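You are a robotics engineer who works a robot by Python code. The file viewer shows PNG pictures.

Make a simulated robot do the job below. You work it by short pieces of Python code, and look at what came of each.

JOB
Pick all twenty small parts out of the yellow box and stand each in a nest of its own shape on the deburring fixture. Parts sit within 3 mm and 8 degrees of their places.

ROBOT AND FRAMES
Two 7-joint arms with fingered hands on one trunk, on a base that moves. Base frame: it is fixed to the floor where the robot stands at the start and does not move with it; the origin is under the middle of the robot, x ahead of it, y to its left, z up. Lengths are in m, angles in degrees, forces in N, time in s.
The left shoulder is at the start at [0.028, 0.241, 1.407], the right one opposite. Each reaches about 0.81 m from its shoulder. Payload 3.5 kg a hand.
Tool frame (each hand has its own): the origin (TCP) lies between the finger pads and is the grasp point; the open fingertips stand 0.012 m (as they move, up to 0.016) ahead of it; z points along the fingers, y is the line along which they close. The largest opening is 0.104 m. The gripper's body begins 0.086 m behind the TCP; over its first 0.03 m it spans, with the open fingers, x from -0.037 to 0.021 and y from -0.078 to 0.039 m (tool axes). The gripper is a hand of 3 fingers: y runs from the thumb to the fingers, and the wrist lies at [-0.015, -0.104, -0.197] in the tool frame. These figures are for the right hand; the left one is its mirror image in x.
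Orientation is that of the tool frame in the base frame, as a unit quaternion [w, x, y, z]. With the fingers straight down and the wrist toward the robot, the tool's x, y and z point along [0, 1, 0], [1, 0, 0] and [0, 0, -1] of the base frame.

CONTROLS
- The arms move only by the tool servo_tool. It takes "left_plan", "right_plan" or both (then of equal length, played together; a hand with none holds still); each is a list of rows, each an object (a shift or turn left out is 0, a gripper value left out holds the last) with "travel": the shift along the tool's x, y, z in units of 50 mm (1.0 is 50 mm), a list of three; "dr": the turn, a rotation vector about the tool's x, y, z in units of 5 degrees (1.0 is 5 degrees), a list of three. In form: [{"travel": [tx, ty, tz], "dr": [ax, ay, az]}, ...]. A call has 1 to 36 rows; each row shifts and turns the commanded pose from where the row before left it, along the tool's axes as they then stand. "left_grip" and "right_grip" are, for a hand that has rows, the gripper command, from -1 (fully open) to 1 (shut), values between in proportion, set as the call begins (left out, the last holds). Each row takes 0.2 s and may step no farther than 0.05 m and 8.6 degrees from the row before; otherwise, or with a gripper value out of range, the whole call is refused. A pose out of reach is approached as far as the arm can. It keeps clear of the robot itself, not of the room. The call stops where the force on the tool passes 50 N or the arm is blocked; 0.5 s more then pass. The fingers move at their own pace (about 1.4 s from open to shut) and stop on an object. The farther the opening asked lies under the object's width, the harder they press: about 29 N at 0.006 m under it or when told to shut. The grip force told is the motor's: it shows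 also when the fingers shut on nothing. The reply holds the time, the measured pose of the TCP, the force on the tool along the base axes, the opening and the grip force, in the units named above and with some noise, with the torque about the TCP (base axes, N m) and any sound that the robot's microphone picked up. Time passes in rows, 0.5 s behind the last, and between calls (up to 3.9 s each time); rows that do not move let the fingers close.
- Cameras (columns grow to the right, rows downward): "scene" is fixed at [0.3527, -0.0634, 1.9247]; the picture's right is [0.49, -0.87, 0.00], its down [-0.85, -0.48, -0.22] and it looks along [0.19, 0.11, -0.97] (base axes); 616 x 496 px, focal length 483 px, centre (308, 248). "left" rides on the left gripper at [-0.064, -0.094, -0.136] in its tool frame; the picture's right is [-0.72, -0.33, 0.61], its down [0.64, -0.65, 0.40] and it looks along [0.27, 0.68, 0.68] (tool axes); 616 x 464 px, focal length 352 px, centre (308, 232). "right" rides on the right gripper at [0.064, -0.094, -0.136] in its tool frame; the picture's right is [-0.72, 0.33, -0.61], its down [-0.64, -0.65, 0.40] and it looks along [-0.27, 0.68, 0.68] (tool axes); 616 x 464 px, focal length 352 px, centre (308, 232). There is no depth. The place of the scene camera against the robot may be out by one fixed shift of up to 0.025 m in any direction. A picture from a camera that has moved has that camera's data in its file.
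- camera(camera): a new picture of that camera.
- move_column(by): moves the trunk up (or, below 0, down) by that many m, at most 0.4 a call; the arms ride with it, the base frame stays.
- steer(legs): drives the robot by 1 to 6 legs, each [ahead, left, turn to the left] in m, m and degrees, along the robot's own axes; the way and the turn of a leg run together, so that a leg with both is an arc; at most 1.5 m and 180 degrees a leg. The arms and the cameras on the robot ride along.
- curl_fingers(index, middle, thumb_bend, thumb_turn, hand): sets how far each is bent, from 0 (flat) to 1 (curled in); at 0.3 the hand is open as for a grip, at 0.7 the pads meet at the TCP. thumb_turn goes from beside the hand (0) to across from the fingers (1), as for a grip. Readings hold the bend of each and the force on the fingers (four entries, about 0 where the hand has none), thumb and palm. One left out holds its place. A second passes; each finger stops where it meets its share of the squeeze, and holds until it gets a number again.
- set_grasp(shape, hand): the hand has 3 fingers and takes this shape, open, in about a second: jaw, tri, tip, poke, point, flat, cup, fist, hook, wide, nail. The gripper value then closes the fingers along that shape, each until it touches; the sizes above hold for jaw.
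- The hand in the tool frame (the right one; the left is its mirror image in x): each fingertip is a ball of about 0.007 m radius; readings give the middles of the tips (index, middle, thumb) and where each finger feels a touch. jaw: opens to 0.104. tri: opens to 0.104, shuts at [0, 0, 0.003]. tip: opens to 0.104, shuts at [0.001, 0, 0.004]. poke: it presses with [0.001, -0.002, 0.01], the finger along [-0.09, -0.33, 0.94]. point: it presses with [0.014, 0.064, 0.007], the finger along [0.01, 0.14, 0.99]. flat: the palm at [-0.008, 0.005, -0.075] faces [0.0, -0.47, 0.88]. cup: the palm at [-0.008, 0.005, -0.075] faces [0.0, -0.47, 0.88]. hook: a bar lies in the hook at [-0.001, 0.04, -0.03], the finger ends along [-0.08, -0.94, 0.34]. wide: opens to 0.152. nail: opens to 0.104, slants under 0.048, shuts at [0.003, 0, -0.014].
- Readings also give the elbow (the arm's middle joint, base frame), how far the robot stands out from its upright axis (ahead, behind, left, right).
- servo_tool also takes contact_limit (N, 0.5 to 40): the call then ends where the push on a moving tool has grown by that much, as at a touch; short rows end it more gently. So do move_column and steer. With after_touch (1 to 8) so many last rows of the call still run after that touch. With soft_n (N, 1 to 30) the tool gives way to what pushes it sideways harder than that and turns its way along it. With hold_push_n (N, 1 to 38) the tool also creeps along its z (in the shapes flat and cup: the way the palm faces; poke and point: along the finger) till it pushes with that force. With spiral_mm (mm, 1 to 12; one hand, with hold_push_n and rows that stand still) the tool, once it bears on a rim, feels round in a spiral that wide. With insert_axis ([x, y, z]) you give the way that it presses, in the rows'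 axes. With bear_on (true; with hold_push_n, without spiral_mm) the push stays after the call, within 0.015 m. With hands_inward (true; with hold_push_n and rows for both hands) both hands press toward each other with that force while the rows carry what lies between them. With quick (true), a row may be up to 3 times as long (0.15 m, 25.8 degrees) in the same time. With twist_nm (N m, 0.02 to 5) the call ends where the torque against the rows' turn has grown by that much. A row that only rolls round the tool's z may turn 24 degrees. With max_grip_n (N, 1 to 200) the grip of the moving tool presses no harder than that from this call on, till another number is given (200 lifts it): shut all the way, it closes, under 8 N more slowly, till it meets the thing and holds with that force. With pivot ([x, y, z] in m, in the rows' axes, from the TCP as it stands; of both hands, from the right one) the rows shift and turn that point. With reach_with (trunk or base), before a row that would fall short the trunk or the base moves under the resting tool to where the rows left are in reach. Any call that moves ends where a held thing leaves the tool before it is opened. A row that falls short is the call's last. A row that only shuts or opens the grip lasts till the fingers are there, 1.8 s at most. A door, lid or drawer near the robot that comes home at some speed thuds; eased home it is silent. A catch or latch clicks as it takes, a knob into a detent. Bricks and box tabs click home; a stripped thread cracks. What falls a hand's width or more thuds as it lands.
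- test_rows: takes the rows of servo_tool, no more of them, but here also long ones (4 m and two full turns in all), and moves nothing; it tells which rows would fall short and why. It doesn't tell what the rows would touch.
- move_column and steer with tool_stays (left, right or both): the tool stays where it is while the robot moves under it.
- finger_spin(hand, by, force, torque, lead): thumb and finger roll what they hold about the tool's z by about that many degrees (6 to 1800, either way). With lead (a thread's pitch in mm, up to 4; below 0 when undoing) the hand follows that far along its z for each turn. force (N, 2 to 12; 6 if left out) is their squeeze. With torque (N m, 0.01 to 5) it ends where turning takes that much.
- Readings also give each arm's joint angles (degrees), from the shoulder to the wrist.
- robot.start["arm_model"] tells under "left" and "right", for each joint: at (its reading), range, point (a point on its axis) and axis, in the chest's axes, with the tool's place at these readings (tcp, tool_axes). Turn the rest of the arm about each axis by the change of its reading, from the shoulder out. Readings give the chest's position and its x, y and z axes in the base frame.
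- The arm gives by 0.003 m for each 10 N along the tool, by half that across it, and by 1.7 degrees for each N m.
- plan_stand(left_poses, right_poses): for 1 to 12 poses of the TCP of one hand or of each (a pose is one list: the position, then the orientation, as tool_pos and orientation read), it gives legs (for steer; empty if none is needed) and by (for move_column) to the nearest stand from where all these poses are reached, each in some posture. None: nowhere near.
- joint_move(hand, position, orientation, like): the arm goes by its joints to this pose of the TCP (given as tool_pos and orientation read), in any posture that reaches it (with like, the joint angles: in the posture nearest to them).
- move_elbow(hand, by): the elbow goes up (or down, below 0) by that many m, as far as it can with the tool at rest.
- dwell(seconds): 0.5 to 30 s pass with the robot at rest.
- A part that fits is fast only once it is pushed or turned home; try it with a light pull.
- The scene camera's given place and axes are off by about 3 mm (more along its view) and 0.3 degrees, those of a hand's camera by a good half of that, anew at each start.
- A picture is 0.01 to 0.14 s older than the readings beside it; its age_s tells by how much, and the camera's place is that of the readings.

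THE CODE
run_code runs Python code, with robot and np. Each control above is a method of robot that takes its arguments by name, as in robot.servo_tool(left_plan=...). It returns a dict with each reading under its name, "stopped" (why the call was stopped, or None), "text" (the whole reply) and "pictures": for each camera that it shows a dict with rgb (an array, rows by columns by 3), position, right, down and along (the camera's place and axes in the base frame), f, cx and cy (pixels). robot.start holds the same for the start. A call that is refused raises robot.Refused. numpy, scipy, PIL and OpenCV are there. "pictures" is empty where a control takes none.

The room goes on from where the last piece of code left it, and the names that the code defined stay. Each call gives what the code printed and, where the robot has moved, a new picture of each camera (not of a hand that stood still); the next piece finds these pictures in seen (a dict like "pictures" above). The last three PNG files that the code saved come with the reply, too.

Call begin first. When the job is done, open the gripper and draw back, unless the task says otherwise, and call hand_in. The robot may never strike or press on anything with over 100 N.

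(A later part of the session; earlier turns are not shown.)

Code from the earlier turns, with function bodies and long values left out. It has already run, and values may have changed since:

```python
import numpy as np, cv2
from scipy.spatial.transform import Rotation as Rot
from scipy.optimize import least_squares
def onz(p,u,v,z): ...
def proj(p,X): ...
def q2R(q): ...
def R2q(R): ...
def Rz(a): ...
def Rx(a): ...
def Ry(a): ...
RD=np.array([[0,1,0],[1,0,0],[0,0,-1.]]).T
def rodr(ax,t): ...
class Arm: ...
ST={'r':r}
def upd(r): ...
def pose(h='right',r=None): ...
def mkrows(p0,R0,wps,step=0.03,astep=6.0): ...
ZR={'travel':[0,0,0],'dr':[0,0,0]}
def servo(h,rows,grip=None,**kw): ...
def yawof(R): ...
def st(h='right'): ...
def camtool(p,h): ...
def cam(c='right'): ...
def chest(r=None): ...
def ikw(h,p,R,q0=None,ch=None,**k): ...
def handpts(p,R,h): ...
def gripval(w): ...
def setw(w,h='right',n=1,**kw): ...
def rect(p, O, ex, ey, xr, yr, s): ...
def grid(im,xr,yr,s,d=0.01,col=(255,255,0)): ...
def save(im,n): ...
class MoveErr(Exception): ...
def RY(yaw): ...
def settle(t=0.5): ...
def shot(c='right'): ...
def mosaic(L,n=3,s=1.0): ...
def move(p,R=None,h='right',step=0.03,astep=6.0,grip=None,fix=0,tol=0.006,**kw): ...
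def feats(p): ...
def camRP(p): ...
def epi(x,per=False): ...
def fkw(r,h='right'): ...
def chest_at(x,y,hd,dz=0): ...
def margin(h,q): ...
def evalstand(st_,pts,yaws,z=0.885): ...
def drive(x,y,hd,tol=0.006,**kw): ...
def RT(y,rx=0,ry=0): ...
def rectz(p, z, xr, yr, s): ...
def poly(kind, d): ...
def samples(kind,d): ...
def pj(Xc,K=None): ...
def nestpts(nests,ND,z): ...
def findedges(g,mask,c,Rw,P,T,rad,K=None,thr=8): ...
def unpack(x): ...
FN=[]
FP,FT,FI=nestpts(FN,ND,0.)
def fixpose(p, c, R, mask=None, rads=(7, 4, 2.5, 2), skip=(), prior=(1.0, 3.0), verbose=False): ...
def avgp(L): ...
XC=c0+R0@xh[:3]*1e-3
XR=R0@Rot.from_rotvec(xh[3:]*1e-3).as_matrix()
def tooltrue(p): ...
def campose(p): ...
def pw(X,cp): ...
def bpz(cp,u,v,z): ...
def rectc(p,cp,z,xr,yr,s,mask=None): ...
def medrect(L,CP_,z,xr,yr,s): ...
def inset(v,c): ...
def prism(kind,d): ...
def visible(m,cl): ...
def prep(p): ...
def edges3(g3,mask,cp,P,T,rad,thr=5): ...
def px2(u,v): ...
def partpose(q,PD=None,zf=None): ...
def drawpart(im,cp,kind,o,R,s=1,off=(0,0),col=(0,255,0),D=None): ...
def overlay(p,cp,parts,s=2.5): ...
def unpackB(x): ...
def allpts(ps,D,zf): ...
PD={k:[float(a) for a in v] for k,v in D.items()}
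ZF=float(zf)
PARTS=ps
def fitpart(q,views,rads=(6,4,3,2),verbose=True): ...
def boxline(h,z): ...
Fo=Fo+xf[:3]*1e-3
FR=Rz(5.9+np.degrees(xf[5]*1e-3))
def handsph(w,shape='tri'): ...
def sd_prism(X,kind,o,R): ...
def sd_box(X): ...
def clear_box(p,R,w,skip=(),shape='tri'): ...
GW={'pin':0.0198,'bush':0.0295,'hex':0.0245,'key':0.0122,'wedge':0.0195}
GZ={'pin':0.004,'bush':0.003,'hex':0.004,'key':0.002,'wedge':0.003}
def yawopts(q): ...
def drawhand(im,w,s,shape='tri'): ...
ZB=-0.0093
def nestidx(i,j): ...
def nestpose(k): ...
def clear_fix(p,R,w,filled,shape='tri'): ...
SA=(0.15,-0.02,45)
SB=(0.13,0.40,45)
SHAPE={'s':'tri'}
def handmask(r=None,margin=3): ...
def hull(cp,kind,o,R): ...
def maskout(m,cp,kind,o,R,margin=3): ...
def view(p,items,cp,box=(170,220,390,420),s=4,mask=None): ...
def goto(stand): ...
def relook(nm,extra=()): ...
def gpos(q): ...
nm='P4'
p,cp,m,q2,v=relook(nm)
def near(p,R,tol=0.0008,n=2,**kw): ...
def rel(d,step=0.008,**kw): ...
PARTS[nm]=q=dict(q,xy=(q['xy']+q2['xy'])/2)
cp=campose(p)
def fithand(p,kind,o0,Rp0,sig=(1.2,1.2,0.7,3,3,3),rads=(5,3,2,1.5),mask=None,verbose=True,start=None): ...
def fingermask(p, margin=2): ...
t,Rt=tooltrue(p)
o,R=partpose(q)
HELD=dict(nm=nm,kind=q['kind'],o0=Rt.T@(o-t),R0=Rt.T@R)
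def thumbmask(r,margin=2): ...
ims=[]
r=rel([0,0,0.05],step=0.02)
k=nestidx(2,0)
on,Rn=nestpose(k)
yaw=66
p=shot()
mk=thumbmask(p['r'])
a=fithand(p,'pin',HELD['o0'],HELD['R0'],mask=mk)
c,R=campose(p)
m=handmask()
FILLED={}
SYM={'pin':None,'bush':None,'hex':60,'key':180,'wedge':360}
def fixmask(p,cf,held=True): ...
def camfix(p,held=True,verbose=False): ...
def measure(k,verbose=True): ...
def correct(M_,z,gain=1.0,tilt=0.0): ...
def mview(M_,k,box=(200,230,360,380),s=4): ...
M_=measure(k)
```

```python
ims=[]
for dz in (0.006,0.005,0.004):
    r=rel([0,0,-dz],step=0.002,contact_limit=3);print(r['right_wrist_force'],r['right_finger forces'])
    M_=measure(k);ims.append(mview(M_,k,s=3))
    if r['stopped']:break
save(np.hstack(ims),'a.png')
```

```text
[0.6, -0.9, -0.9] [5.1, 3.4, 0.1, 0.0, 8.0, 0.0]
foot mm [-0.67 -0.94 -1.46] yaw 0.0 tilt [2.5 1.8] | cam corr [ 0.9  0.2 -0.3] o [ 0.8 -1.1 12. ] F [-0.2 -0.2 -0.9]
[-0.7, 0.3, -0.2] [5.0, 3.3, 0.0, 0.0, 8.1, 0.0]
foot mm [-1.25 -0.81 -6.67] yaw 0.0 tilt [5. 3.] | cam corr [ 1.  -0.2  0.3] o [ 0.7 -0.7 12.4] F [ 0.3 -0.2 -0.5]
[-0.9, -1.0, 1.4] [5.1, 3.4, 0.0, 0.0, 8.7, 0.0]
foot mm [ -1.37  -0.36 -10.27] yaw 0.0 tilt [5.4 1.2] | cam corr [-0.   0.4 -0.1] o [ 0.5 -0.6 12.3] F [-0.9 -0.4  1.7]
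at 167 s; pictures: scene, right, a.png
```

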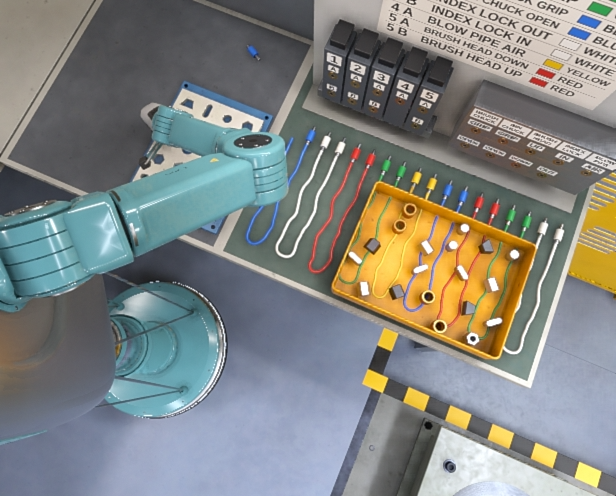

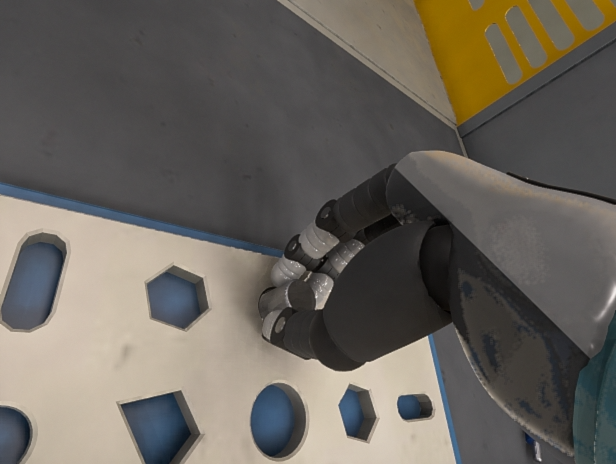

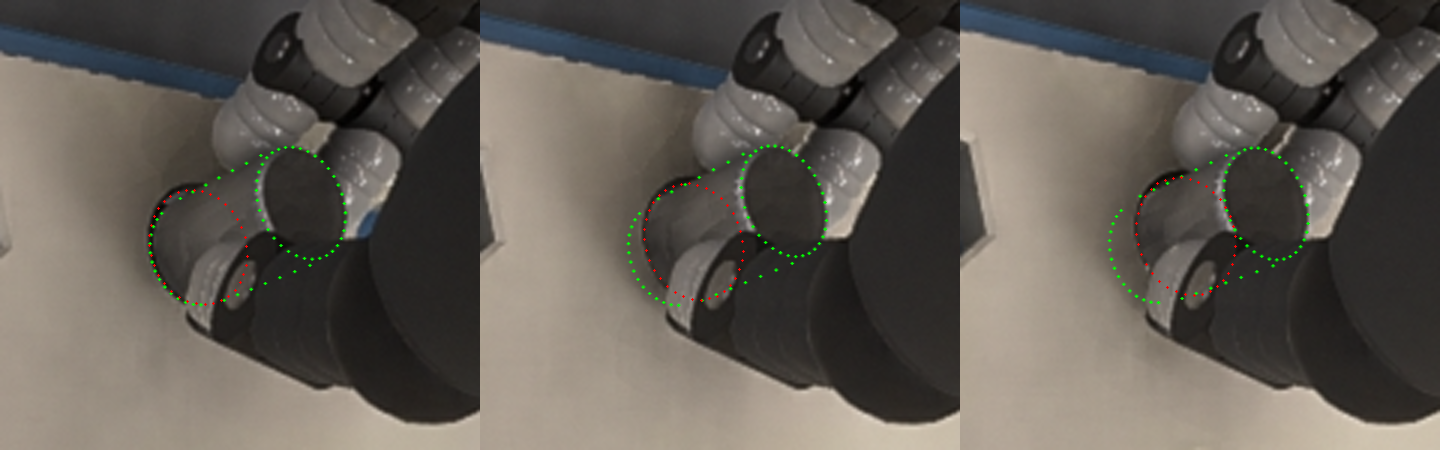

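```python
def checkplaced(k,p=None,verbose=True):
    p=p or shot();cf=camfix(p,held=False);n=FN[k];kind=n['kind'];h=PD[kind][-1]/1000
    m=prism(kind,PD[kind]);g=prep(p);mask=handmask(p['r'],2);o0=np.r_[n['xy'],ZB+h/2];Rp0=Rz(n['ang']);x=np.zeros(6)
    for j in FILLED:
        if j!=k and np.linalg.norm(FN[j]['xy']-cf[0][:2])<np.linalg.norm(n['xy']-cf[0][:2]):maskout(mask,cf,FN[j]['kind'],np.r_[FN[j]['xy'],ZB+PD[FN[j]['kind']][-1]/2000],Rz(FN[j]['ang']),2)
    sig=np.array([1,1,1,1.5,1.5,0.3 if kind in('pin','bush') else 4.])
    up=lambda x:(o0+x[:3]*1e-3,Rot.from_rotvec(np.radians(x[3:])).as_matrix()@Rp0)
    for rad in (4,3,2):
        o,R=up(x);vi=np.where(visible(m,R.T@(cf[0]-o))[0]&((m[0]@R.T+o)[:,2]>0.003))[0]
        ii,qq,nr=edges3(g,mask,cf,m[0][vi]@R.T+o,m[1][vi]@R.T,rad,thr=4);ii=vi[ii]
        def f(x):
            o,R=up(x);return np.r_[((pw(m[0][ii]@R.T+o,cf)-qq)*nr).sum(1),x/sig*0.6]
        x=least_squares(f,x,loss='soft_l1',f_scale=0.6).x
    e=f(x)[:-6]
    if verbose:print('placed',n['id'],kind,'offset mm/deg',np.round(x,1),'n',len(e),'med %.2f'%np.median(np.abs(e)))
    u=pw(o0,cf);x0=int(np.clip(u[0]-70,0,616-140));y0=int(np.clip(u[1]-70,0,464-140))
    return x,view(p,[(kind,o0,Rp0)],cf,box=(x0,y0,x0+140,y0+140),s=3)
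r=servo('right',[ZR]*4,gripval(0.021));print(r['right_width'],r['right_finger forces'],r['right_wrist_force'])
rel([0,0,0.025],contact_limit=4);rel([0,0,0.03],step=0.02)
FILLED[k]=nm;del PARTS[nm]
x,im=checkplaced(k);save(im,'a.png')
```

```text
0.0202 [0.1, 0.0, 0.1, 0.0, 0.0, 0.0] [-0.1, 0.2, 0.1]
placed (2, 0) pin offset mm/deg [-0.3 -1.  -0.6 -4.2  3.8 -0. ] n 36 med 0.23
at 172 s; pictures: scene, right, a.png
```

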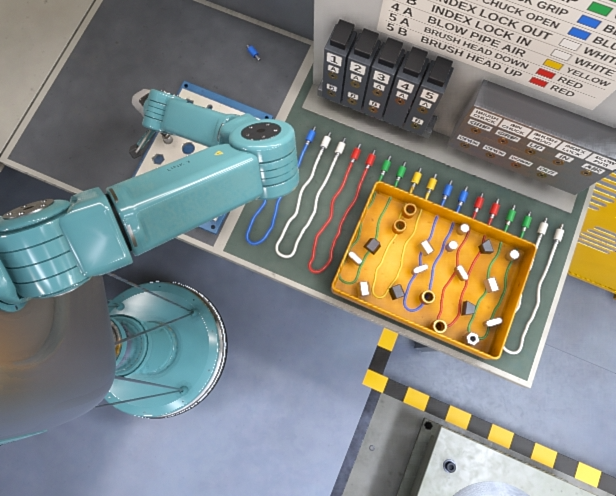

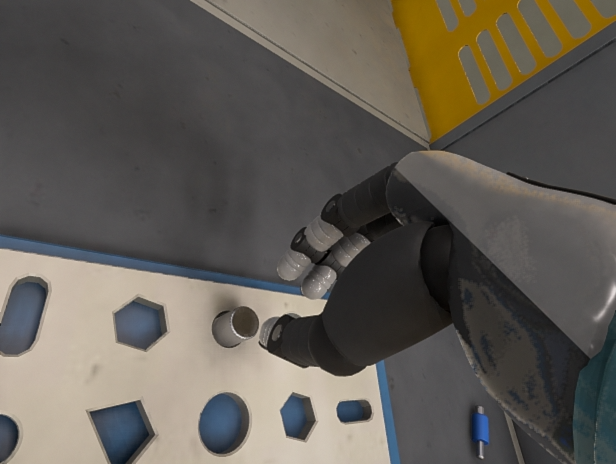

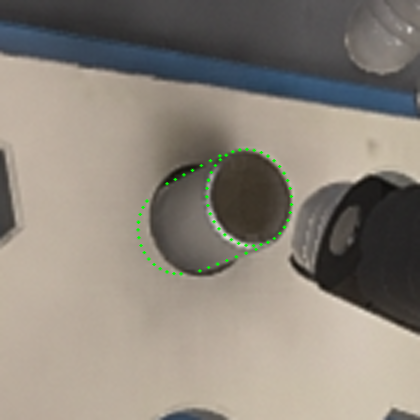

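```python
OPENW={'pin':0.029,'bush':0.039,'hex':0.034,'key':0.022,'wedge':0.029}
LOG=[]
def hview(p,s=3):
    return view(p,[(HELD['kind'],HELD['o'],HELD['R'])],(XC,XR),box=(215,235,355,375),s=s)
def standpose(q,yaw):
    # the same solid with its x axis turned as near the tool's as symmetry allows
    return partpose(q)
def pick(nm,yaw,force=8,w=None,dz=0.0):
    goto(SA);q=PARTS[nm];kind=q['kind'];w=w or OPENW[kind];R=RY(yaw)
    g=gpos(q)+[0,0,dz];c=clear_box(g,R,w,(nm,));print('pick',nm,'yaw %.0f'%yaw,'clear %.1f'%(c[0]*1e3),c[1])
    if c[0]<0.001:raise MoveErr('no room')
    p0,_=pose()
    if p0[2]<0.94:move([p0[0],p0[1],0.955])
    move(g+[0,0,0.075],R,grip=gripval(w+0.0015));move(g+[0,0,0.032],R)
    p,cp,m,q2,v=relook(nm)
    if np.linalg.norm(q2['xy']-q['xy'])>0.003:raise MoveErr('part is not where mapped')
    da=(q2['ang']-q['ang'])/2 if SYM[kind] else 0
    PARTS[nm]=q=dict(q,xy=(q['xy']+q2['xy'])/2,ang=q['ang']+da);R=RY(yaw+da);g=gpos(q)+[0,0,dz]
    move(g+[0,0,0.018],R);near(g+[0,0,0.018],R)
    r=rel([0,0,g[2]-pose()[0][2]],contact_limit=3)
    if r['stopped']:st();raise MoveErr('touch on the way down')
    print('at grasp, err mm',np.round((pose()[0]-g)*1e3,1),'open',r['right_width'])
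    r=servo('right',[ZR]*7,1.0,max_grip_n=force)
    p=shot();r=ST['r'];print('grip',r['right_width'],r['right_finger forces'],'F',r['right_wrist_force'])
    t,Rt=tooltrue(p);o,Rp=partpose(q);HELD.clear();HELD.update(nm=nm,kind=kind,o0=Rt.T@(o-t),R0=Rt.T@Rp)
    if r['right_finger_force']<3:raise MoveErr('no grip')
    r=rel([0,0,0.03],contact_limit=5)
    if r['stopped']:st();raise MoveErr('touch on the way up')
    rel([0,0,0.05],step=0.02)
    p=shot();HELD['o'],HELD['R']=fithand(p,kind,HELD['o0'],HELD['R0'],mask=thumbmask(p['r']))
    HELD['q']=PARTS.pop(nm);LOG.append(hview(p));st()
def placeyaw(k,pref):
    kind=HELD['kind']
    if SYM[kind] is None:return pref
    Rw=RY(0)@HELD['R'];a0=np.degrees(np.arctan2(Rw[1,0],Rw[0,0]));y=FN[k]['ang']+yawof(FR@RD)-a0
    return pref+(y-pref+SYM[kind]/2)%SYM[kind]-SYM[kind]/2
def hover(k,pref):
    assert FN[k]['kind']==HELD['kind'] and k not in FILLED
    goto(SB);on,Rn=nestpose(k);yaw=placeyaw(k,pref);R=RY(yaw)
    c=clear_fix(on-R@HELD['o'],R,GW[HELD['kind']]+0.006,FILLED);print('place',FN[k]['id'],'yaw %.1f'%yaw,'clear %.1f'%(c[0]*1e3),c[1])
    if c[0]<0.0005:raise MoveErr('no room')
    move(on+[0,0,0.06]-R@HELD['o'],R);settle()
    M_=measure(k);correct(M_,0.028)
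    M_=measure(k);correct(M_,0.010)
    M_=measure(k);correct(M_,0.004)
    for i in range(5):
        M_=measure(k)
        if np.linalg.norm(M_['e'][:2])<0.00035 and abs(M_['dy'])<0.9:break
        correct(M_,0.004,gain=0.9)
    LOG.append(mview(M_,k,box=(215,235,355,375),s=3));return M_
def footnow(k):
    p=shot();cf=camfix(p);Rt=cf[1]@XR.T;t=cf[0]-Rt@XC;R=Rt@HELD['R'];up=R[:,2]*np.sign(R[2,2])
    e=t+Rt@HELD['o']-up*PD[HELD['kind']][-1]/2000-np.r_[FN[k]['xy'],0];F=np.array(ST['r'].get('right_mean force',ST['r']['right_wrist_force']))
    print('  foot',np.round(e*1e3,1),'F',np.round(F,1),ST['r']['right_finger forces']);return e,F,dict(p=p,cf=cf)
def insert(k,M_):
    r=rel([0,0,-M_['e'][2]-0.004],step=0.002,contact_limit=2.5);e,F,M2=footnow(k)
    if r['stopped'] or F[2]>1.5:LOG.append(mview(M2,k,box=(215,235,355,375),s=3));raise MoveErr('met the rim')
    r=rel([0,0,-e[2]-0.0098],step=0.002,contact_limit=2.5);e,F,M2=footnow(k)
    LOG.append(mview(M2,k,box=(215,235,355,375),s=3))
    if e[2]>-0.008:raise MoveErr('not deep enough')
def release(k,extra=0.0085):
    w=ST['r']['right_width'];r=servo('right',[ZR]*4,gripval(w+extra+0.002));print('  open',r['right_width'],r['right_finger forces'])
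    if max(r['right_finger forces'])>0.8:raise MoveErr('fingers still touch')
    r=rel([0,0,0.022],contact_limit=3)
    if r['stopped']:raise MoveErr('touch on the way up')
    rel([0,0,0.035],step=0.02);FILLED[k]=HELD['nm'];HELD.clear()
    x,im=checkplaced(k);LOG.append(im)
def checkplaced(k,p=None,verbose=True):
    p=p or shot();cf=camfix(p,held=False);n=FN[k];kind=n['kind'];h=PD[kind][-1]/1000
    m=prism(kind,PD[kind]);g=prep(p);mask=handmask(p['r'],2);o0=np.r_[n['xy'],ZB+h/2];Rp0=Rz(n['ang']);x=np.zeros(4)
    for j in FILLED:
        if j!=k and np.linalg.norm(FN[j]['xy']-cf[0][:2])<np.linalg.norm(n['xy']-cf[0][:2]):maskout(mask,cf,FN[j]['kind'],np.r_[FN[j]['xy'],ZB+PD[FN[j]['kind']][-1]/2000],Rz(FN[j]['ang']),2)
    sig=np.array([0.7,0.7,1,0.3 if kind in('pin','bush') else 4.])
    up=lambda x:(o0+x[:3]*1e-3,Rz(x[3])@Rp0)
    for rad in (4,3,2):
        o,R=up(x);vi=np.where(visible(m,R.T@(cf[0]-o))[0]&((m[0]@R.T+o)[:,2]>0.007))[0]
        ii,qq,nr=edges3(g,mask,cf,m[0][vi]@R.T+o,m[1][vi]@R.T,rad,thr=4);ii=vi[ii]
        def f(x):
            o,R=up(x);return np.r_[((pw(m[0][ii]@R.T+o,cf)-qq)*nr).sum(1),x/sig*0.6]
        x=least_squares(f,x,loss='soft_l1',f_scale=0.6).x
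    e=f(x)[:-4]
    if verbose:print('placed',n['id'],kind,'offset mm,deg',np.round(x,1),'n',len(e),'med %.2f'%np.median(np.abs(e)))
    u=pw(o0,cf);x0=int(np.clip(u[0]-70,0,616-140));y0=int(np.clip(u[1]-70,0,464-140))
    return x,view(p,[(kind,o0,Rp0)],cf,box=(x0,y0,x0+140,y0+140),s=3)
def flush(n=4):
    if LOG:save(mosaic(LOG,min(n,len(LOG))),'log.png')
    LOG.clear()
try:
    pick('K2',PARTS['K2']['ang']+90)
    k=nestidx(1,3);M_=hover(k,6)
finally:flush()
```

```text
pick K2 yaw 50 clear 8.8 H2
fitpart d [ 0.62 -0.33  1.13] n 32 med 0.51
at grasp, err mm [-0.6 -2.  -1. ] open 0.0216
grip 0.0067 [4.5, 3.4, 0.1, 0.0, 7.8, 0.0] F [0.1, -0.3, -0.1]
inhand d [ 0.6 -1.4  0.4  2.2 -1.  -1.2] o [ 1.2 -0.8 10.9] n 27 med 0.18
right t 189.4 p [ 0.6479 -0.1969  0.9554] yaw 50.2 z [ 0.005  -0.0039 -1.    ] F [0.5, -0.8, -0.3] w 0.0055 gf 8.1 q [29.8, 101.4, -94.1, 116.5, -47.6, -17.5, 130.2] base [0.1512, -0.0252, 45.1]
place (1, 3) yaw 4.3 clear 132.1 (2, 0)
foot mm [-2.29  0.17 52.02] yaw -0.5 tilt [2.7 1.4] | cam corr [-0.   0.  -0.3] o [ 1.  -0.9 10.9] F [ 0.1  0.  -1.2]
foot mm [ 0.72 -0.07 26.81] yaw -0.0 tilt [2.5 0.4] | cam corr [-0.4 -0.1  0.5] o [ 0.9 -0.9 10.9] F [-0.2 -0.1 -0.8]
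foot mm [-0.31 -0.2   9.58] yaw 0.5 tilt [2.9 0. ] | cam corr [-0.6 -0.5  0.6] o [ 1.  -1.  10.9] F [-0.2  0.1 -1. ]
foot mm [ 0.12 -0.07  4.12] yaw 0.2 tilt [3.1 0.3] | cam corr [-1.8  0.2  0.6] o [ 1.1 -1.  10.9] F [ 0.3  0.  -1.1]
at 201 s; pictures: scene, right, left, log.png
```

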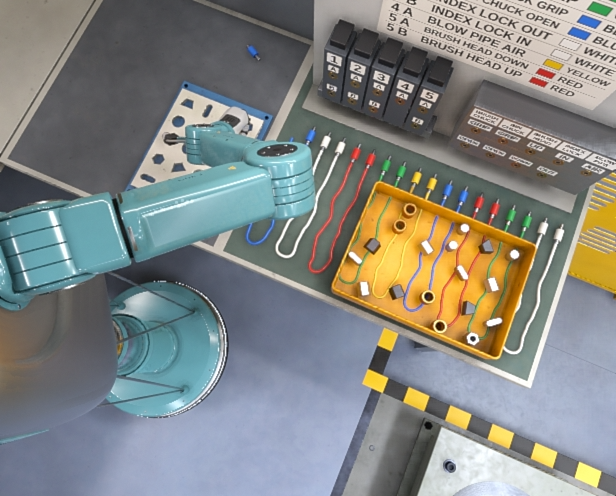

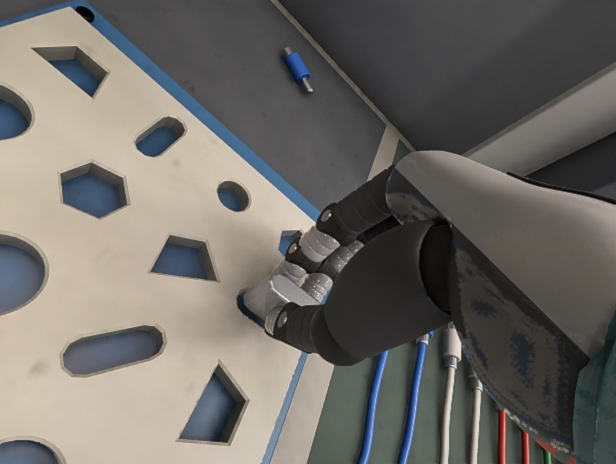

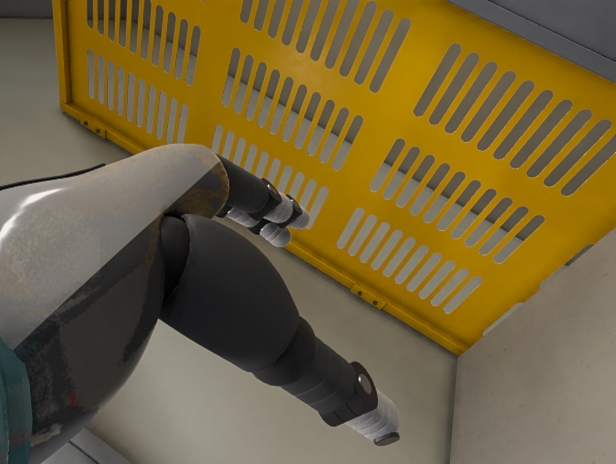

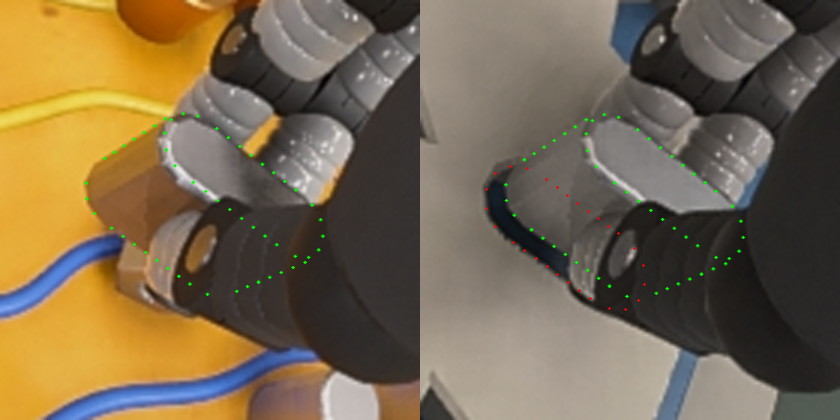

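```python
def hover(k,pref):
    assert FN[k]['kind']==HELD['kind'] and k not in FILLED
    goto(SB);on,Rn=nestpose(k);yaw=placeyaw(k,pref);R=RY(yaw)
    c=clear_fix(on-R@HELD['o'],R,GW[HELD['kind']]+0.006,FILLED);print('place',FN[k]['id'],'yaw %.1f'%yaw,'clear %.1f'%(c[0]*1e3),c[1])
    if c[0]<0.0005:raise MoveErr('no room')
    move(on+[0,0,0.06]-R@HELD['o'],R);settle()
    M_=measure(k);correct(M_,0.028)
    M_=measure(k);correct(M_,0.010,tilt=0.7 if np.degrees(np.linalg.norm(M_['up'][:2]))>1.5 else 0)
    M_=measure(k,False);correct(M_,0.004)
    return centre(k)
def centre(k):
    for i in range(6):
        M_=measure(k,False)
        if np.linalg.norm(M_['e'][:2])<0.00035 and abs(M_['dy'])<0.9:break
        if i<5:correct(M_,0.004,gain=0.9)
    print('centred after',i,np.round(M_['e']*1e3,2),'yaw %.1f'%M_['dy'],'tilt',np.round(np.degrees(M_['up'][:2]),1),'o',np.round(HELD['o']*1e3,1))
    LOG.append(mview(M_,k,box=(215,235,355,375),s=3));return M_
try:
    correct(M_,0.004,tilt=0.7);M_=centre(k);insert(k,M_);release(k)
finally:flush()
```

```text
centred after 5 [-0.37  0.31  4.08] yaw -0.4 tilt [ 0.7 -0.1] o [ 1.2 -1.  11. ]
  foot [-0.   0.4 -3.4] F [ 0.3  0.2 -0.9] [4.5, 3.2, 0.0, 0.0, 7.7, 0.0]
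STOPPED: stopped in row 4 (right hand): the force on the tool changed by as much as was asked; the commanded pose now lies on the row's line, as far along as the tool got
  foot [ 0.1  0.6 -7.9] F [-0.  -0.   0.1] [4.5, 3.1, 0.0, 0.0, 8.7, 0.0]
Traceback (most recent call last):
  File "code43", line 20, in <module>
    correct(M_,0.004,tilt=0.7);M_=centre(k);insert(k,M_);release(k)
                                            ~~~~~~^^^^^^
  File "code42", line 61, in insert
    if e[2]>-0.008:raise MoveErr('not deep enough')
                   ^^^^^^^^^^^^^^^^^^^^^^^^^^^^^^^^
MoveErr: not deep enough
at 211 s; pictures: scene, right, log.png
```

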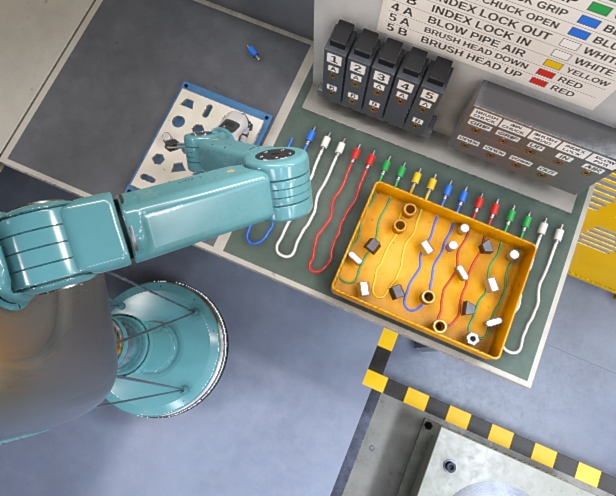

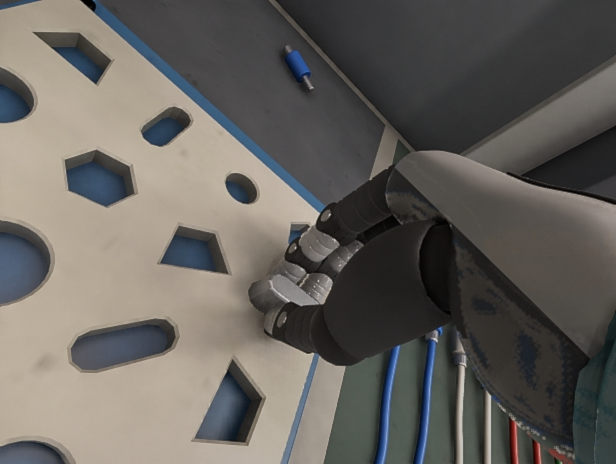

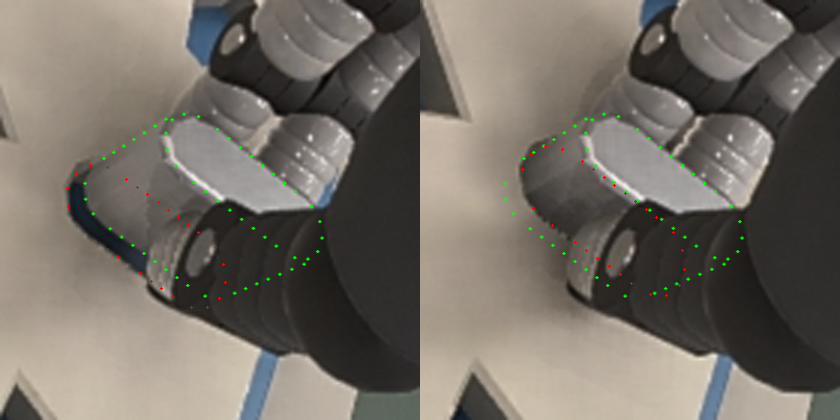

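```python
def insert(k,M_):
    r=rel([0,0,-M_['e'][2]-0.004],step=0.002,contact_limit=2.5);e,F,M2=footnow(k)
    if (r['stopped'] and e[2]>-0.003) or F[2]>1.5:LOG.append(mview(M2,k,box=(215,235,355,375),s=3));raise MoveErr('met the rim')
    r=rel([0,0,-e[2]-0.0092],step=0.0015,contact_limit=2.5);e,F,M2=footnow(k)
    LOG.append(mview(M2,k,box=(215,235,355,375),s=3))
    if e[2]>-0.0065:raise MoveErr('not deep enough')
try:
    release(k,extra=0.011)
finally:flush()
```

```text
open 0.0217 [0.0, 0.0, 0.0, 0.1, 1.0, 0.1]
Traceback (most recent call last):
  File "code44", line 9, in <module>
    release(k,extra=0.011)
    ~~~~~~~^^^^^^^^^^^^^^^
  File "code42", line 64, in release
    if max(r['right_finger forces'])>0.8:raise MoveErr('fingers still touch')
                                         ^^^^^^^^^^^^^^^^^^^^^^^^^^^^^^^^^^^^
MoveErr: fingers still touch
at 213 s; pictures: scene, right
```

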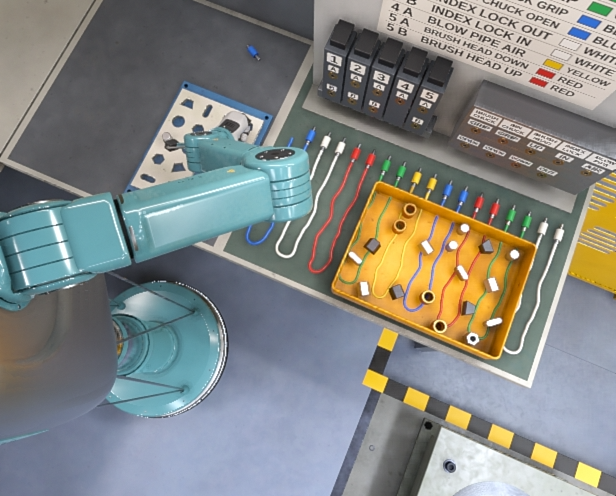

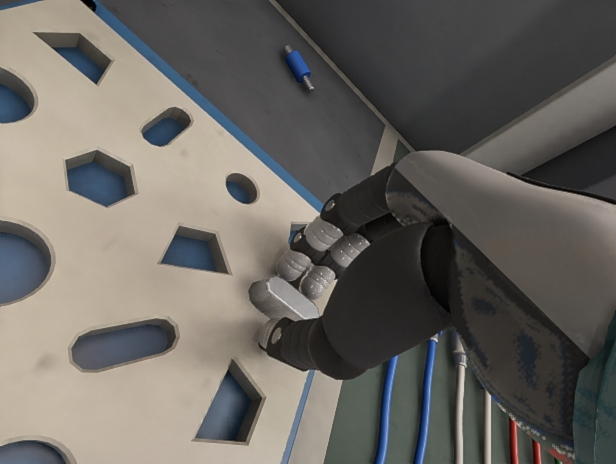

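```python
r=ST['r'];print(r.get('right_touch'),r['right_fingertips'],r['right_tool_pos'])
def liftcheck(k):
    r=rel([0,0,0.022],contact_limit=3)
    if r['stopped']:raise MoveErr('touch on the way up')
    rel([0,0,0.035],step=0.02);FILLED[k]=HELD['nm'];HELD.clear()
    x,im=checkplaced(k);LOG.append(im)
try:liftcheck(k)
finally:flush()
```

```text
[None, None, [0.0035, -0.023, 0.0118]] [[0.0095, 0.0174, 0.0037], [-0.0072, 0.0157, 0.0046], [0.0005, -0.0204, 0.0037]] [0.7025, 0.3083, 0.8875]
placed (1, 3) key offset mm,deg [ 0.3  0.2 -2.   0.5] n 30 med 0.33
at 216 s; pictures: scene, right, log.png
```

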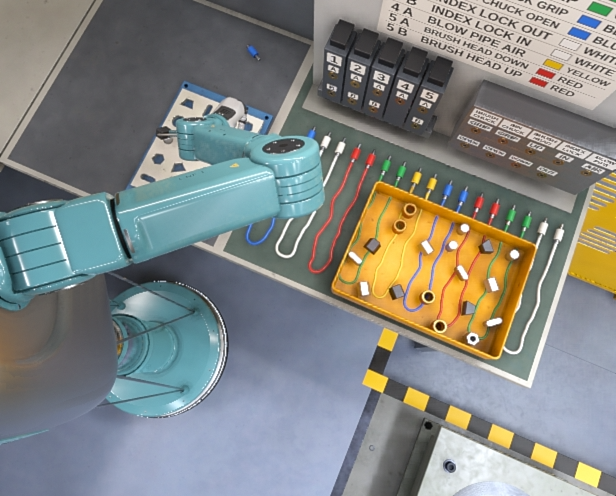

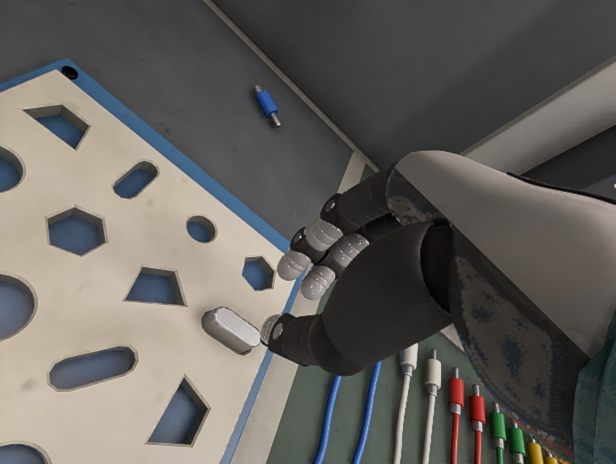

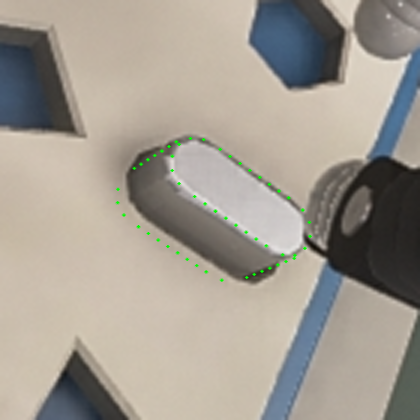

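```python
GZ['key']=0.0012
def pick(nm,yaw,force=8,w=None,dz=0.0):
    goto(SA);q=PARTS[nm];kind=q['kind'];w=w or OPENW[kind];R=RY(yaw)
    g=gpos(q)+[0,0,dz];c=clear_box(g,R,w,(nm,));print('pick',nm,'yaw %.0f'%yaw,'clear %.1f'%(c[0]*1e3),c[1])
    if c[0]<0.001:raise MoveErr('no room')
    p0,_=pose()
    if p0[2]<0.94:move([p0[0],p0[1],0.955])
    move(g+[0,0,0.075],R,grip=gripval(w+0.0015));move(g+[0,0,0.032],R)
    p,cp,m,q2,v=relook(nm)
    if np.linalg.norm(q2['xy']-q['xy'])>0.003:raise MoveErr('part is not where mapped')
    da=(q2['ang']-q['ang'])/3 if SYM[kind] else 0
    PARTS[nm]=q=dict(q,xy=(q['xy']+q2['xy'])/2,ang=q['ang']+da);R=RY(yaw+da);g=gpos(q)+[0,0,dz]
    move(g+[0,0,0.018],R);near(g+[0,0,0.018],R)
    r=rel([0,0,g[2]-pose()[0][2]],contact_limit=3)
    if r['stopped']:st();raise MoveErr('touch on the way down')
    near(g,R,tol=0.0009,n=3,contact_limit=3);r=ST['r']
    print('at grasp, err mm',np.round((pose()[0]-g)*1e3,1),'open',r['right_width'])
    r=servo('right',[ZR]*7,1.0,max_grip_n=force)
    p=shot();r=ST['r'];print('grip',r['right_width'],r['right_finger forces'],'F',r['right_wrist_force'])
    t,Rt=tooltrue(p);o,Rp=partpose(q);HELD.clear();HELD.update(nm=nm,kind=kind,o0=Rt.T@(o-t),R0=Rt.T@Rp)
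    if r['right_finger_force']<3:raise MoveErr('no grip')
    r=rel([0,0,0.03],contact_limit=5)
    if r['stopped']:st();raise MoveErr('touch on the way up')
    rel([0,0,0.05],step=0.02)
    p=shot();HELD['o'],HELD['R']=fithand(p,kind,HELD['o0'],HELD['R0'],mask=thumbmask(p['r']))
    HELD['q']=PARTS.pop(nm);LOG.append(hview(p));print('q',ST['r']['right_joint angles'])
def insert(k,M_,depth=0.0094):
    r=rel([0,0,-M_['e'][2]-0.003],step=0.002,contact_limit=2.5);e,F,M2=footnow(k)
    if (r['stopped'] and e[2]>-0.002) or F[2]>1.5:LOG.append(mview(M2,k,box=(215,235,355,375),s=3));raise MoveErr('met the rim')
    zt=max(-depth,0.0178-HELD['o'][2]-PD[HELD['kind']][-1]/2000)
    r=rel([0,0,zt-e[2]],step=0.0015,contact_limit=2.5);e,F,M2=footnow(k)
    LOG.append(mview(M2,k,box=(215,235,355,375),s=3))
    if e[2]>-0.005:raise MoveErr('not deep enough')
def release(k,extra=0.008):
    w=ST['r']['right_width'];r=servo('right',[ZR]*4,gripval(w+extra+0.002));print('  open',r['right_width'],r['right_finger forces'],r.get('right_touch'))
    if max(r['right_finger forces'])>0.8:raise MoveErr('fingers still touch')
    liftcheck(k)
def place(ij,pref,**kw):
    global k,M_
    k=nestidx(*ij);M_=hover(k,pref);insert(k,M_,**kw);release(k)
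try:
    pick('K3',PARTS['K3']['ang']-90);place((0,1),96)
    pick('W2',PARTS['W2']['ang']+180);k=nestidx(2,3);M_=hover(k,96)
finally:flush()
```

```text
pick K3 yaw -33 clear 13.9 box
fitpart d [ 0.41  0.32 -0.67] n 37 med 0.16
at grasp, err mm [-0.2  1.3 -1. ] open 0.0233
grip 0.0102 [3.6, 3.9, 0.1, 0.0, 7.6, 0.1] F [-0.2, -0.2, -0.6]
inhand d [-0.6 -2.   0.4  1.5  1.1  1.4] o [-1.8 -0.8 11.7] n 25 med 0.16
q [15.0, 96.8, -74.4, 120.6, 19.0, -62.7, 145.3]
place (0, 1) yaw 97.3 clear 69.4 (1, 3)
foot mm [-1.4  -0.94 51.32] yaw 1.2 tilt [1.4 3.1] | cam corr [-0.8 -0.5  0.5] o [-1.6 -1.1 11.7] F [ 0.5 -0.2 -1. ]
foot mm [-0.54 -0.03 27.78] yaw 0.5 tilt [1.6 2.7] | cam corr [-0.4 -1.4 -0.2] o [-1.6 -1.  11.7] F [ 0.1  0.2 -1. ]
centred after 0 [ 0.14 -0.04  4.31] yaw 0.0 tilt [0.6 1.4] o [-1.5 -1.1 11.7]
  foot [ 0.   0.2 -2.8] F [ 0.1 -0.5 -0.8] [3.2, 2.9, 0.1, 0.0, 6.3, 0.1]
  foot [ 0.2 -0.1 -7. ] F [ 0.1 -0.1 -1. ] [3.5, 2.8, 0.0, 0.0, 6.1, 0.0]
  open 0.0204 [0.1, 0.0, 0.1, 0.0, 0.1, 0.0] None
placed (0, 1) key offset mm,deg [ 0.9  0.2 -1.3 -0.7] n 30 med 0.34
pick W2 yaw 107 clear 14.0 box
fitpart d [0.42 0.38 0.63] n 44 med 0.30
at grasp, err mm [ 3.  -0.4 -0. ] open 0.0311
grip 0.0175 [3.3, 3.5, 0.0, 0.1, 6.9, 0.0] F [0.0, 0.4, 0.6]
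inhand d [-0.5 -1.1  0.2  1.   1.6 -0.6] o [ 2.3 -0.3 11.5] n 41 med 0.24
q [48.5, 102.4, -114.8, 84.2, -7.8, 49.6, 35.2]
place (2, 3) yaw 95.2 clear 27.9 (1, 3)
foot mm [-0.23 -2.2  50.86] yaw -1.1 tilt [2.8 1.7] | cam corr [-0.4 -0.1  0.4] o [ 2.4 -1.  11.9] F [ 0.3  0.3 -1.2]
foot mm [ 0.21  0.66 28.25] yaw -0.1 tilt [1.7 0.4] | cam corr [ 0.2 -0.2  0.1] o [ 2.2 -0.8 12. ] F [-0.1  0.2 -0.9]
centred after 3 [0.07 0.13 3.81] yaw -0.0 tilt [1.1 1.6] o [ 2.6 -1.3 11.8]
at 300 s; pictures: scene, right, left, log.png
```

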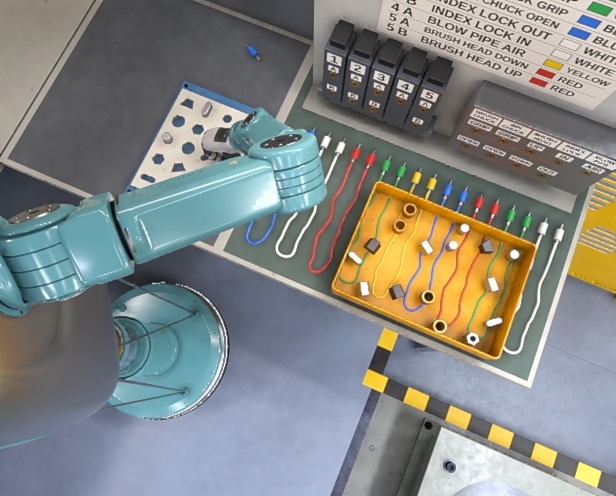

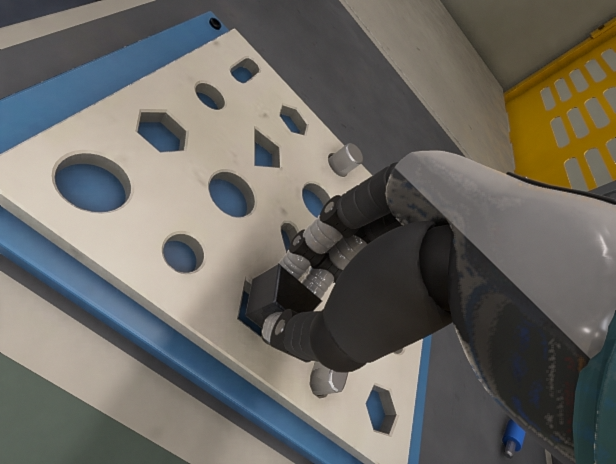

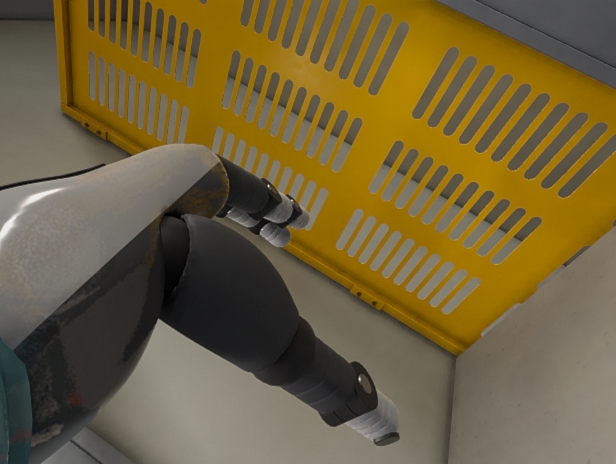

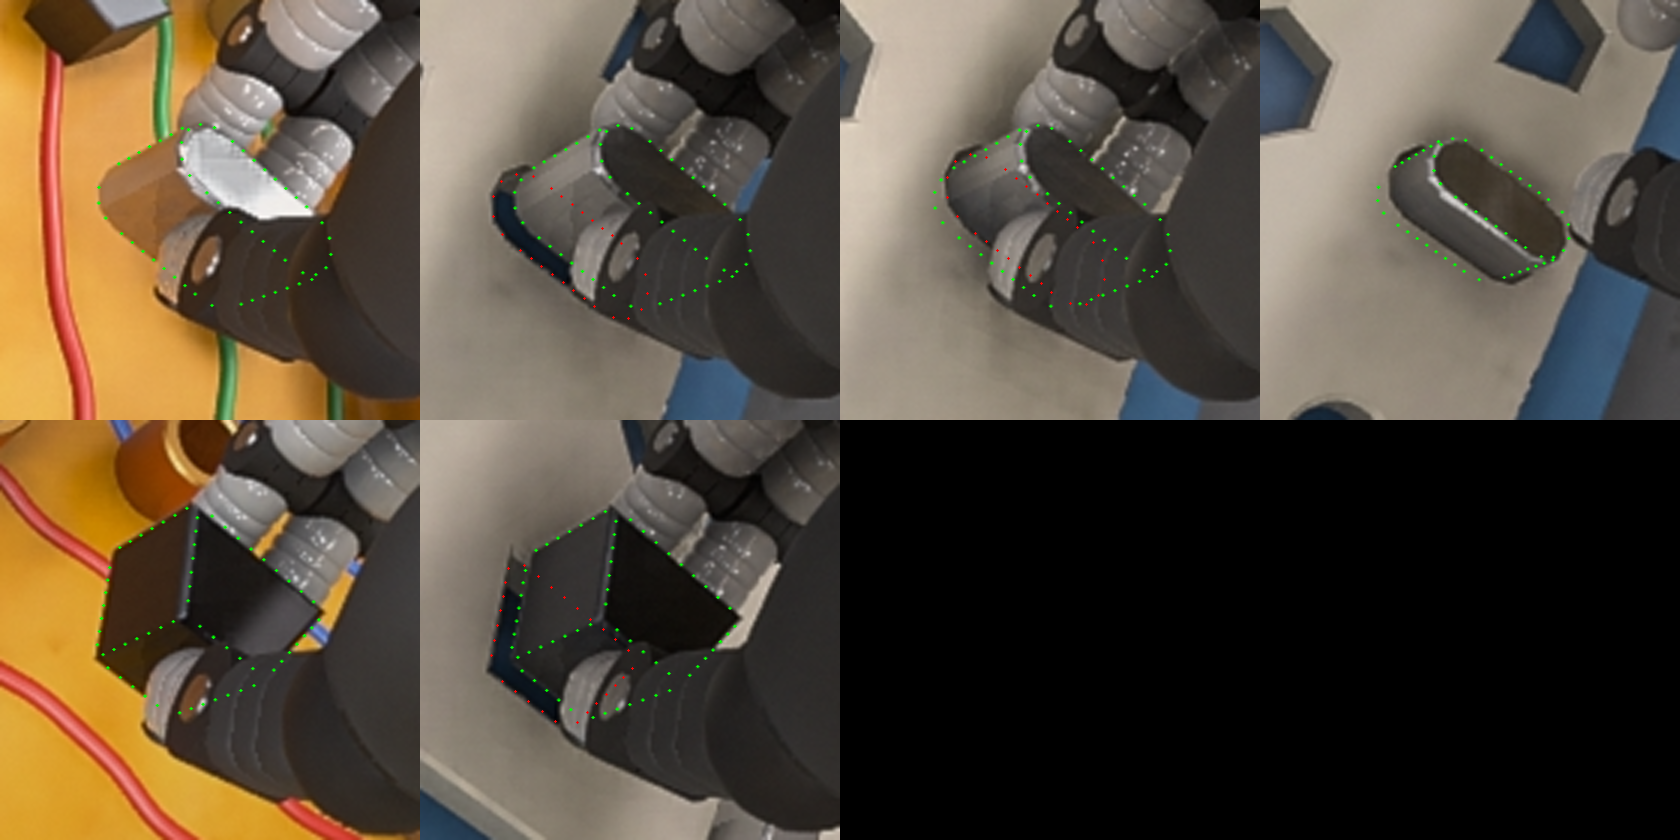

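```python
try:
    insert(k,M_);release(k)
finally:flush()
st()
def gsearch(nm,shape='tri',tilts=(0,10,20,30),rxs=(0,-10,10,-20,20),top=6):
    q=PARTS[nm];kind=q['kind'];out=[]
    ys=yawopts(q) if SYM[kind] else np.arange(-84.3,150,10)
    for y in ys:
        for ry in sorted(set(list(tilts)+[-t for t in tilts])):
            for rx in rxs:
                R=RY(y)@Ry(ry)@Rx(rx)
                low=0.009*abs(np.sin(np.radians(ry)))*(shape=='tri')+(GW[kind]/2+0.007)*abs(np.sin(np.radians(rx)))
                c=np.r_[q['xy'],ZF+PD[kind][-1]/1000-0.006-low];p=c-R@[0,0,0.0038]
                cl=clear_box(p,R,GW[kind]+0.006,(nm,),shape)
                out.append((min(cl[0],0.006)*1e3-abs(ry)*0.04-abs(rx)*0.1,round(float(y)),ry,rx,round(cl[0]*1e3,1),cl[1]))
    out.sort(reverse=True);return [o[1:] for o in out[:top]]
for nm in ('K1','K4','W1','H1','B1','B4','P1','P3'):
    print(nm,'tri',gsearch(nm));print('   tip',gsearch(nm,'tip'))
```

```text
foot [-0.3 -0.4 -2.8] F [-0.3 -0.4 -1.1] [1.9, 4.5, 0.0, 0.1, 6.8, 0.0]
  foot [ 0.  -0.5 -8. ] F [-0.  -0.9 -1. ] [2.8, 4.0, 0.0, 0.0, 7.2, 0.0]
  open 0.0261 [0.0, 0.1, 0.0, 0.0, 0.0, 0.1] None
placed (2, 3) wedge offset mm,deg [ 1.   0.4 -1.1  0.1] n 33 med 0.51
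right t 308.1 p [0.6523 0.3059 0.9453] yaw 96.1 z [ 0.022   0.0012 -0.9998] F [0.5, 0.4, 0.3] w 0.0261 gf 0.0 q [40.4, 86.9, -85.3, 96.8, 138.8, -23.8, -88.8] base [0.1294, 0.3971, 44.7]
K1 tri [(-15, 10, 0, np.float64(1.8), 'W3'), (-15, 10, -10, np.float64(2.4), 'box'), (-15, 20, -10, np.float64(2.7), 'W3'), (-15, 0, 0, np.float64(0.6), 'box'), (165, -30, -10, np.float64(0.3), 'W3'), (165, -30, 0, np.float64(-0.7), 'box')]
   tip [(-15, 10, 0, np.float64(6.1), 'box'), (-15, 20, 0, np.float64(7.7), 'box'), (165, -30, 0, np.float64(8.2), 'box'), (-15, 30, 0, np.float64(7.7), 'box'), (165, -20, 0, np.float64(5.1), 'box'), (-15, 20, -10, np.float64(6.5), 'box')]
K4 tri [(44, -30, 0, np.float64(4.1), 'box'), (44, -20, 0, np.float64(1.7), 'box'), (44, -10, 10, np.float64(2.1), 'box'), (44, -20, 10, np.float64(1.9), 'box'), (44, 0, 20, np.float64(1.7), 'box'), (44, -30, -10, np.float64(0.2), 'box')]
   tip [(44, -20, 10, np.float64(5.4), 'box'), (44, -30, 10, np.float64(5.8), 'box'), (224, 30, -10, np.float64(5.5), 'box'), (44, -30, 0, np.float64(4.2), 'box'), (224, 20, -10, np.float64(3.4), 'box'), (224, 30, 0, np.float64(2.3), 'box')]
W1 tri [(135, -10, 0, np.float64(7.6), 'box'), (135, -20, 0, np.float64(8.8), 'box'), (135, 0, 10, np.float64(7.8), 'box'), (135, -30, 0, np.float64(6.1), 'box'), (-45, 10, -10, np.float64(6.3), 'box'), (135, -10, 10, np.float64(5.4), 'box')]
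   tip [(135, -10, 0, np.float64(7.6), 'box'), (-45, 10, 0, np.float64(6.1), 'box'), (135, -20, 0, np.float64(12.4), 'box'), (-45, 20, 0, np.float64(10.5), 'box'), (135, 0, 10, np.float64(7.8), 'box'), (135, -30, 0, np.float64(11.9), 'P3')]
H1 tri [(68, 20, 10, np.float64(3.5), 'box'), (68, 20, 0, np.float64(2.5), 'box'), (68, 10, 10, np.float64(2.2), 'box'), (-52, -30, 0, np.float64(1.2), 'K4'), (-52, -20, 0, np.float64(0.4), 'box'), (68, 30, 0, np.float64(0.4), 'box')]
   tip [(-112, -30, -10, np.float64(5.0), 'box'), (-112, -20, -10, np.float64(4.5), 'box'), (68, 30, 10, np.float64(4.5), 'box'), (68, 20, 10, np.float64(3.9), 'box'), (68, 20, 0, np.float64(2.5), 'box'), (128, 30, -10, np.float64(3.8), 'box')]
B1 tri [(106, 0, 0, np.float64(6.9), 'box'), (106, -10, 0, np.float64(10.8), 'box'), (96, -10, 0, np.float64(6.4), 'box'), (-84, 10, 0, np.float64(7.0), 'box'), (106, -20, 0, np.float64(9.2), 'box'), (96, -20, 0, np.float64(6.8), 'box')]
   tip [(106, 0, 0, np.float64(6.9), 'box'), (106, -10, 0, np.float64(11.0), 'box'), (96, -10, 0, np.float64(10.9), 'box'), (86, -10, 0, np.float64(6.1), 'box'), (-74, 10, 0, np.float64(8.8), 'box'), (-84, 10, 0, np.float64(15.0), 'box')]
B4 tri [(86, 10, 0, np.float64(6.3), 'box'), (-74, -10, 0, np.float64(6.1), 'box'), (86, 20, 0, np.float64(6.3), 'box'), (-74, -20, 0, np.float64(6.3), 'box'), (-74, -30, 0, np.float64(6.3), 'box'), (-74, -10, -10, np.float64(5.4), 'box')]
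   tip [(96, 10, 0, np.float64(10.5), 'box'), (86, 10, 0, np.float64(6.3), 'box'), (-74, -10, 0, np.float64(6.3), 'box'), (-84, -10, 0, np.float64(6.2), 'box'), (106, 20, 0, np.float64(6.5), 'box'), (96, 20, 0, np.float64(10.6), 'box')]
P1 tri [(106, -30, 0, np.float64(5.1), 'box'), (106, -10, 0, np.float64(4.0), 'box'), (106, -20, 0, np.float64(4.4), 'box'), (106, -10, -10, np.float64(4.6), 'box'), (106, -20, -10, np.float64(4.8), 'box'), (106, 0, 0, np.float64(2.4), 'box')]
   tip [(96, -10, 0, np.float64(6.2), 'box'), (-84, 10, 0, np.float64(9.4), 'box'), (106, -10, 0, np.float64(6.0), 'box'), (96, -20, 0, np.float64(9.4), 'box'), (86, -20, 0, np.float64(6.2), 'box'), (-74, 20, 0, np.float64(6.2), 'box')]
P3 tri [(146, 0, 20, np.float64(4.1), 'box'), (146, -10, 20, np.float64(2.6), 'box'), (136, 0, 20, np.float64(1.3), 'W1'), (136, 0, 10, np.float64(0.2), 'box'), (136, -10, 20, np.float64(0.7), 'box'), (66, -30, 0, np.float64(-0.5), 'box')]
   tip [(46, -30, 0, np.float64(5.5), 'box'), (-44, 0, -20, np.float64(5.1), 'box'), (46, -20, 0, np.float64(3.8), 'box'), (46, -30, -10, np.float64(5.1), 'box'), (56, -30, 0, np.float64(4.1), 'box'), (36, -30, -20, np.float64(6.9), 'box')]
at 308 s; pictures: scene, right, log.png
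```

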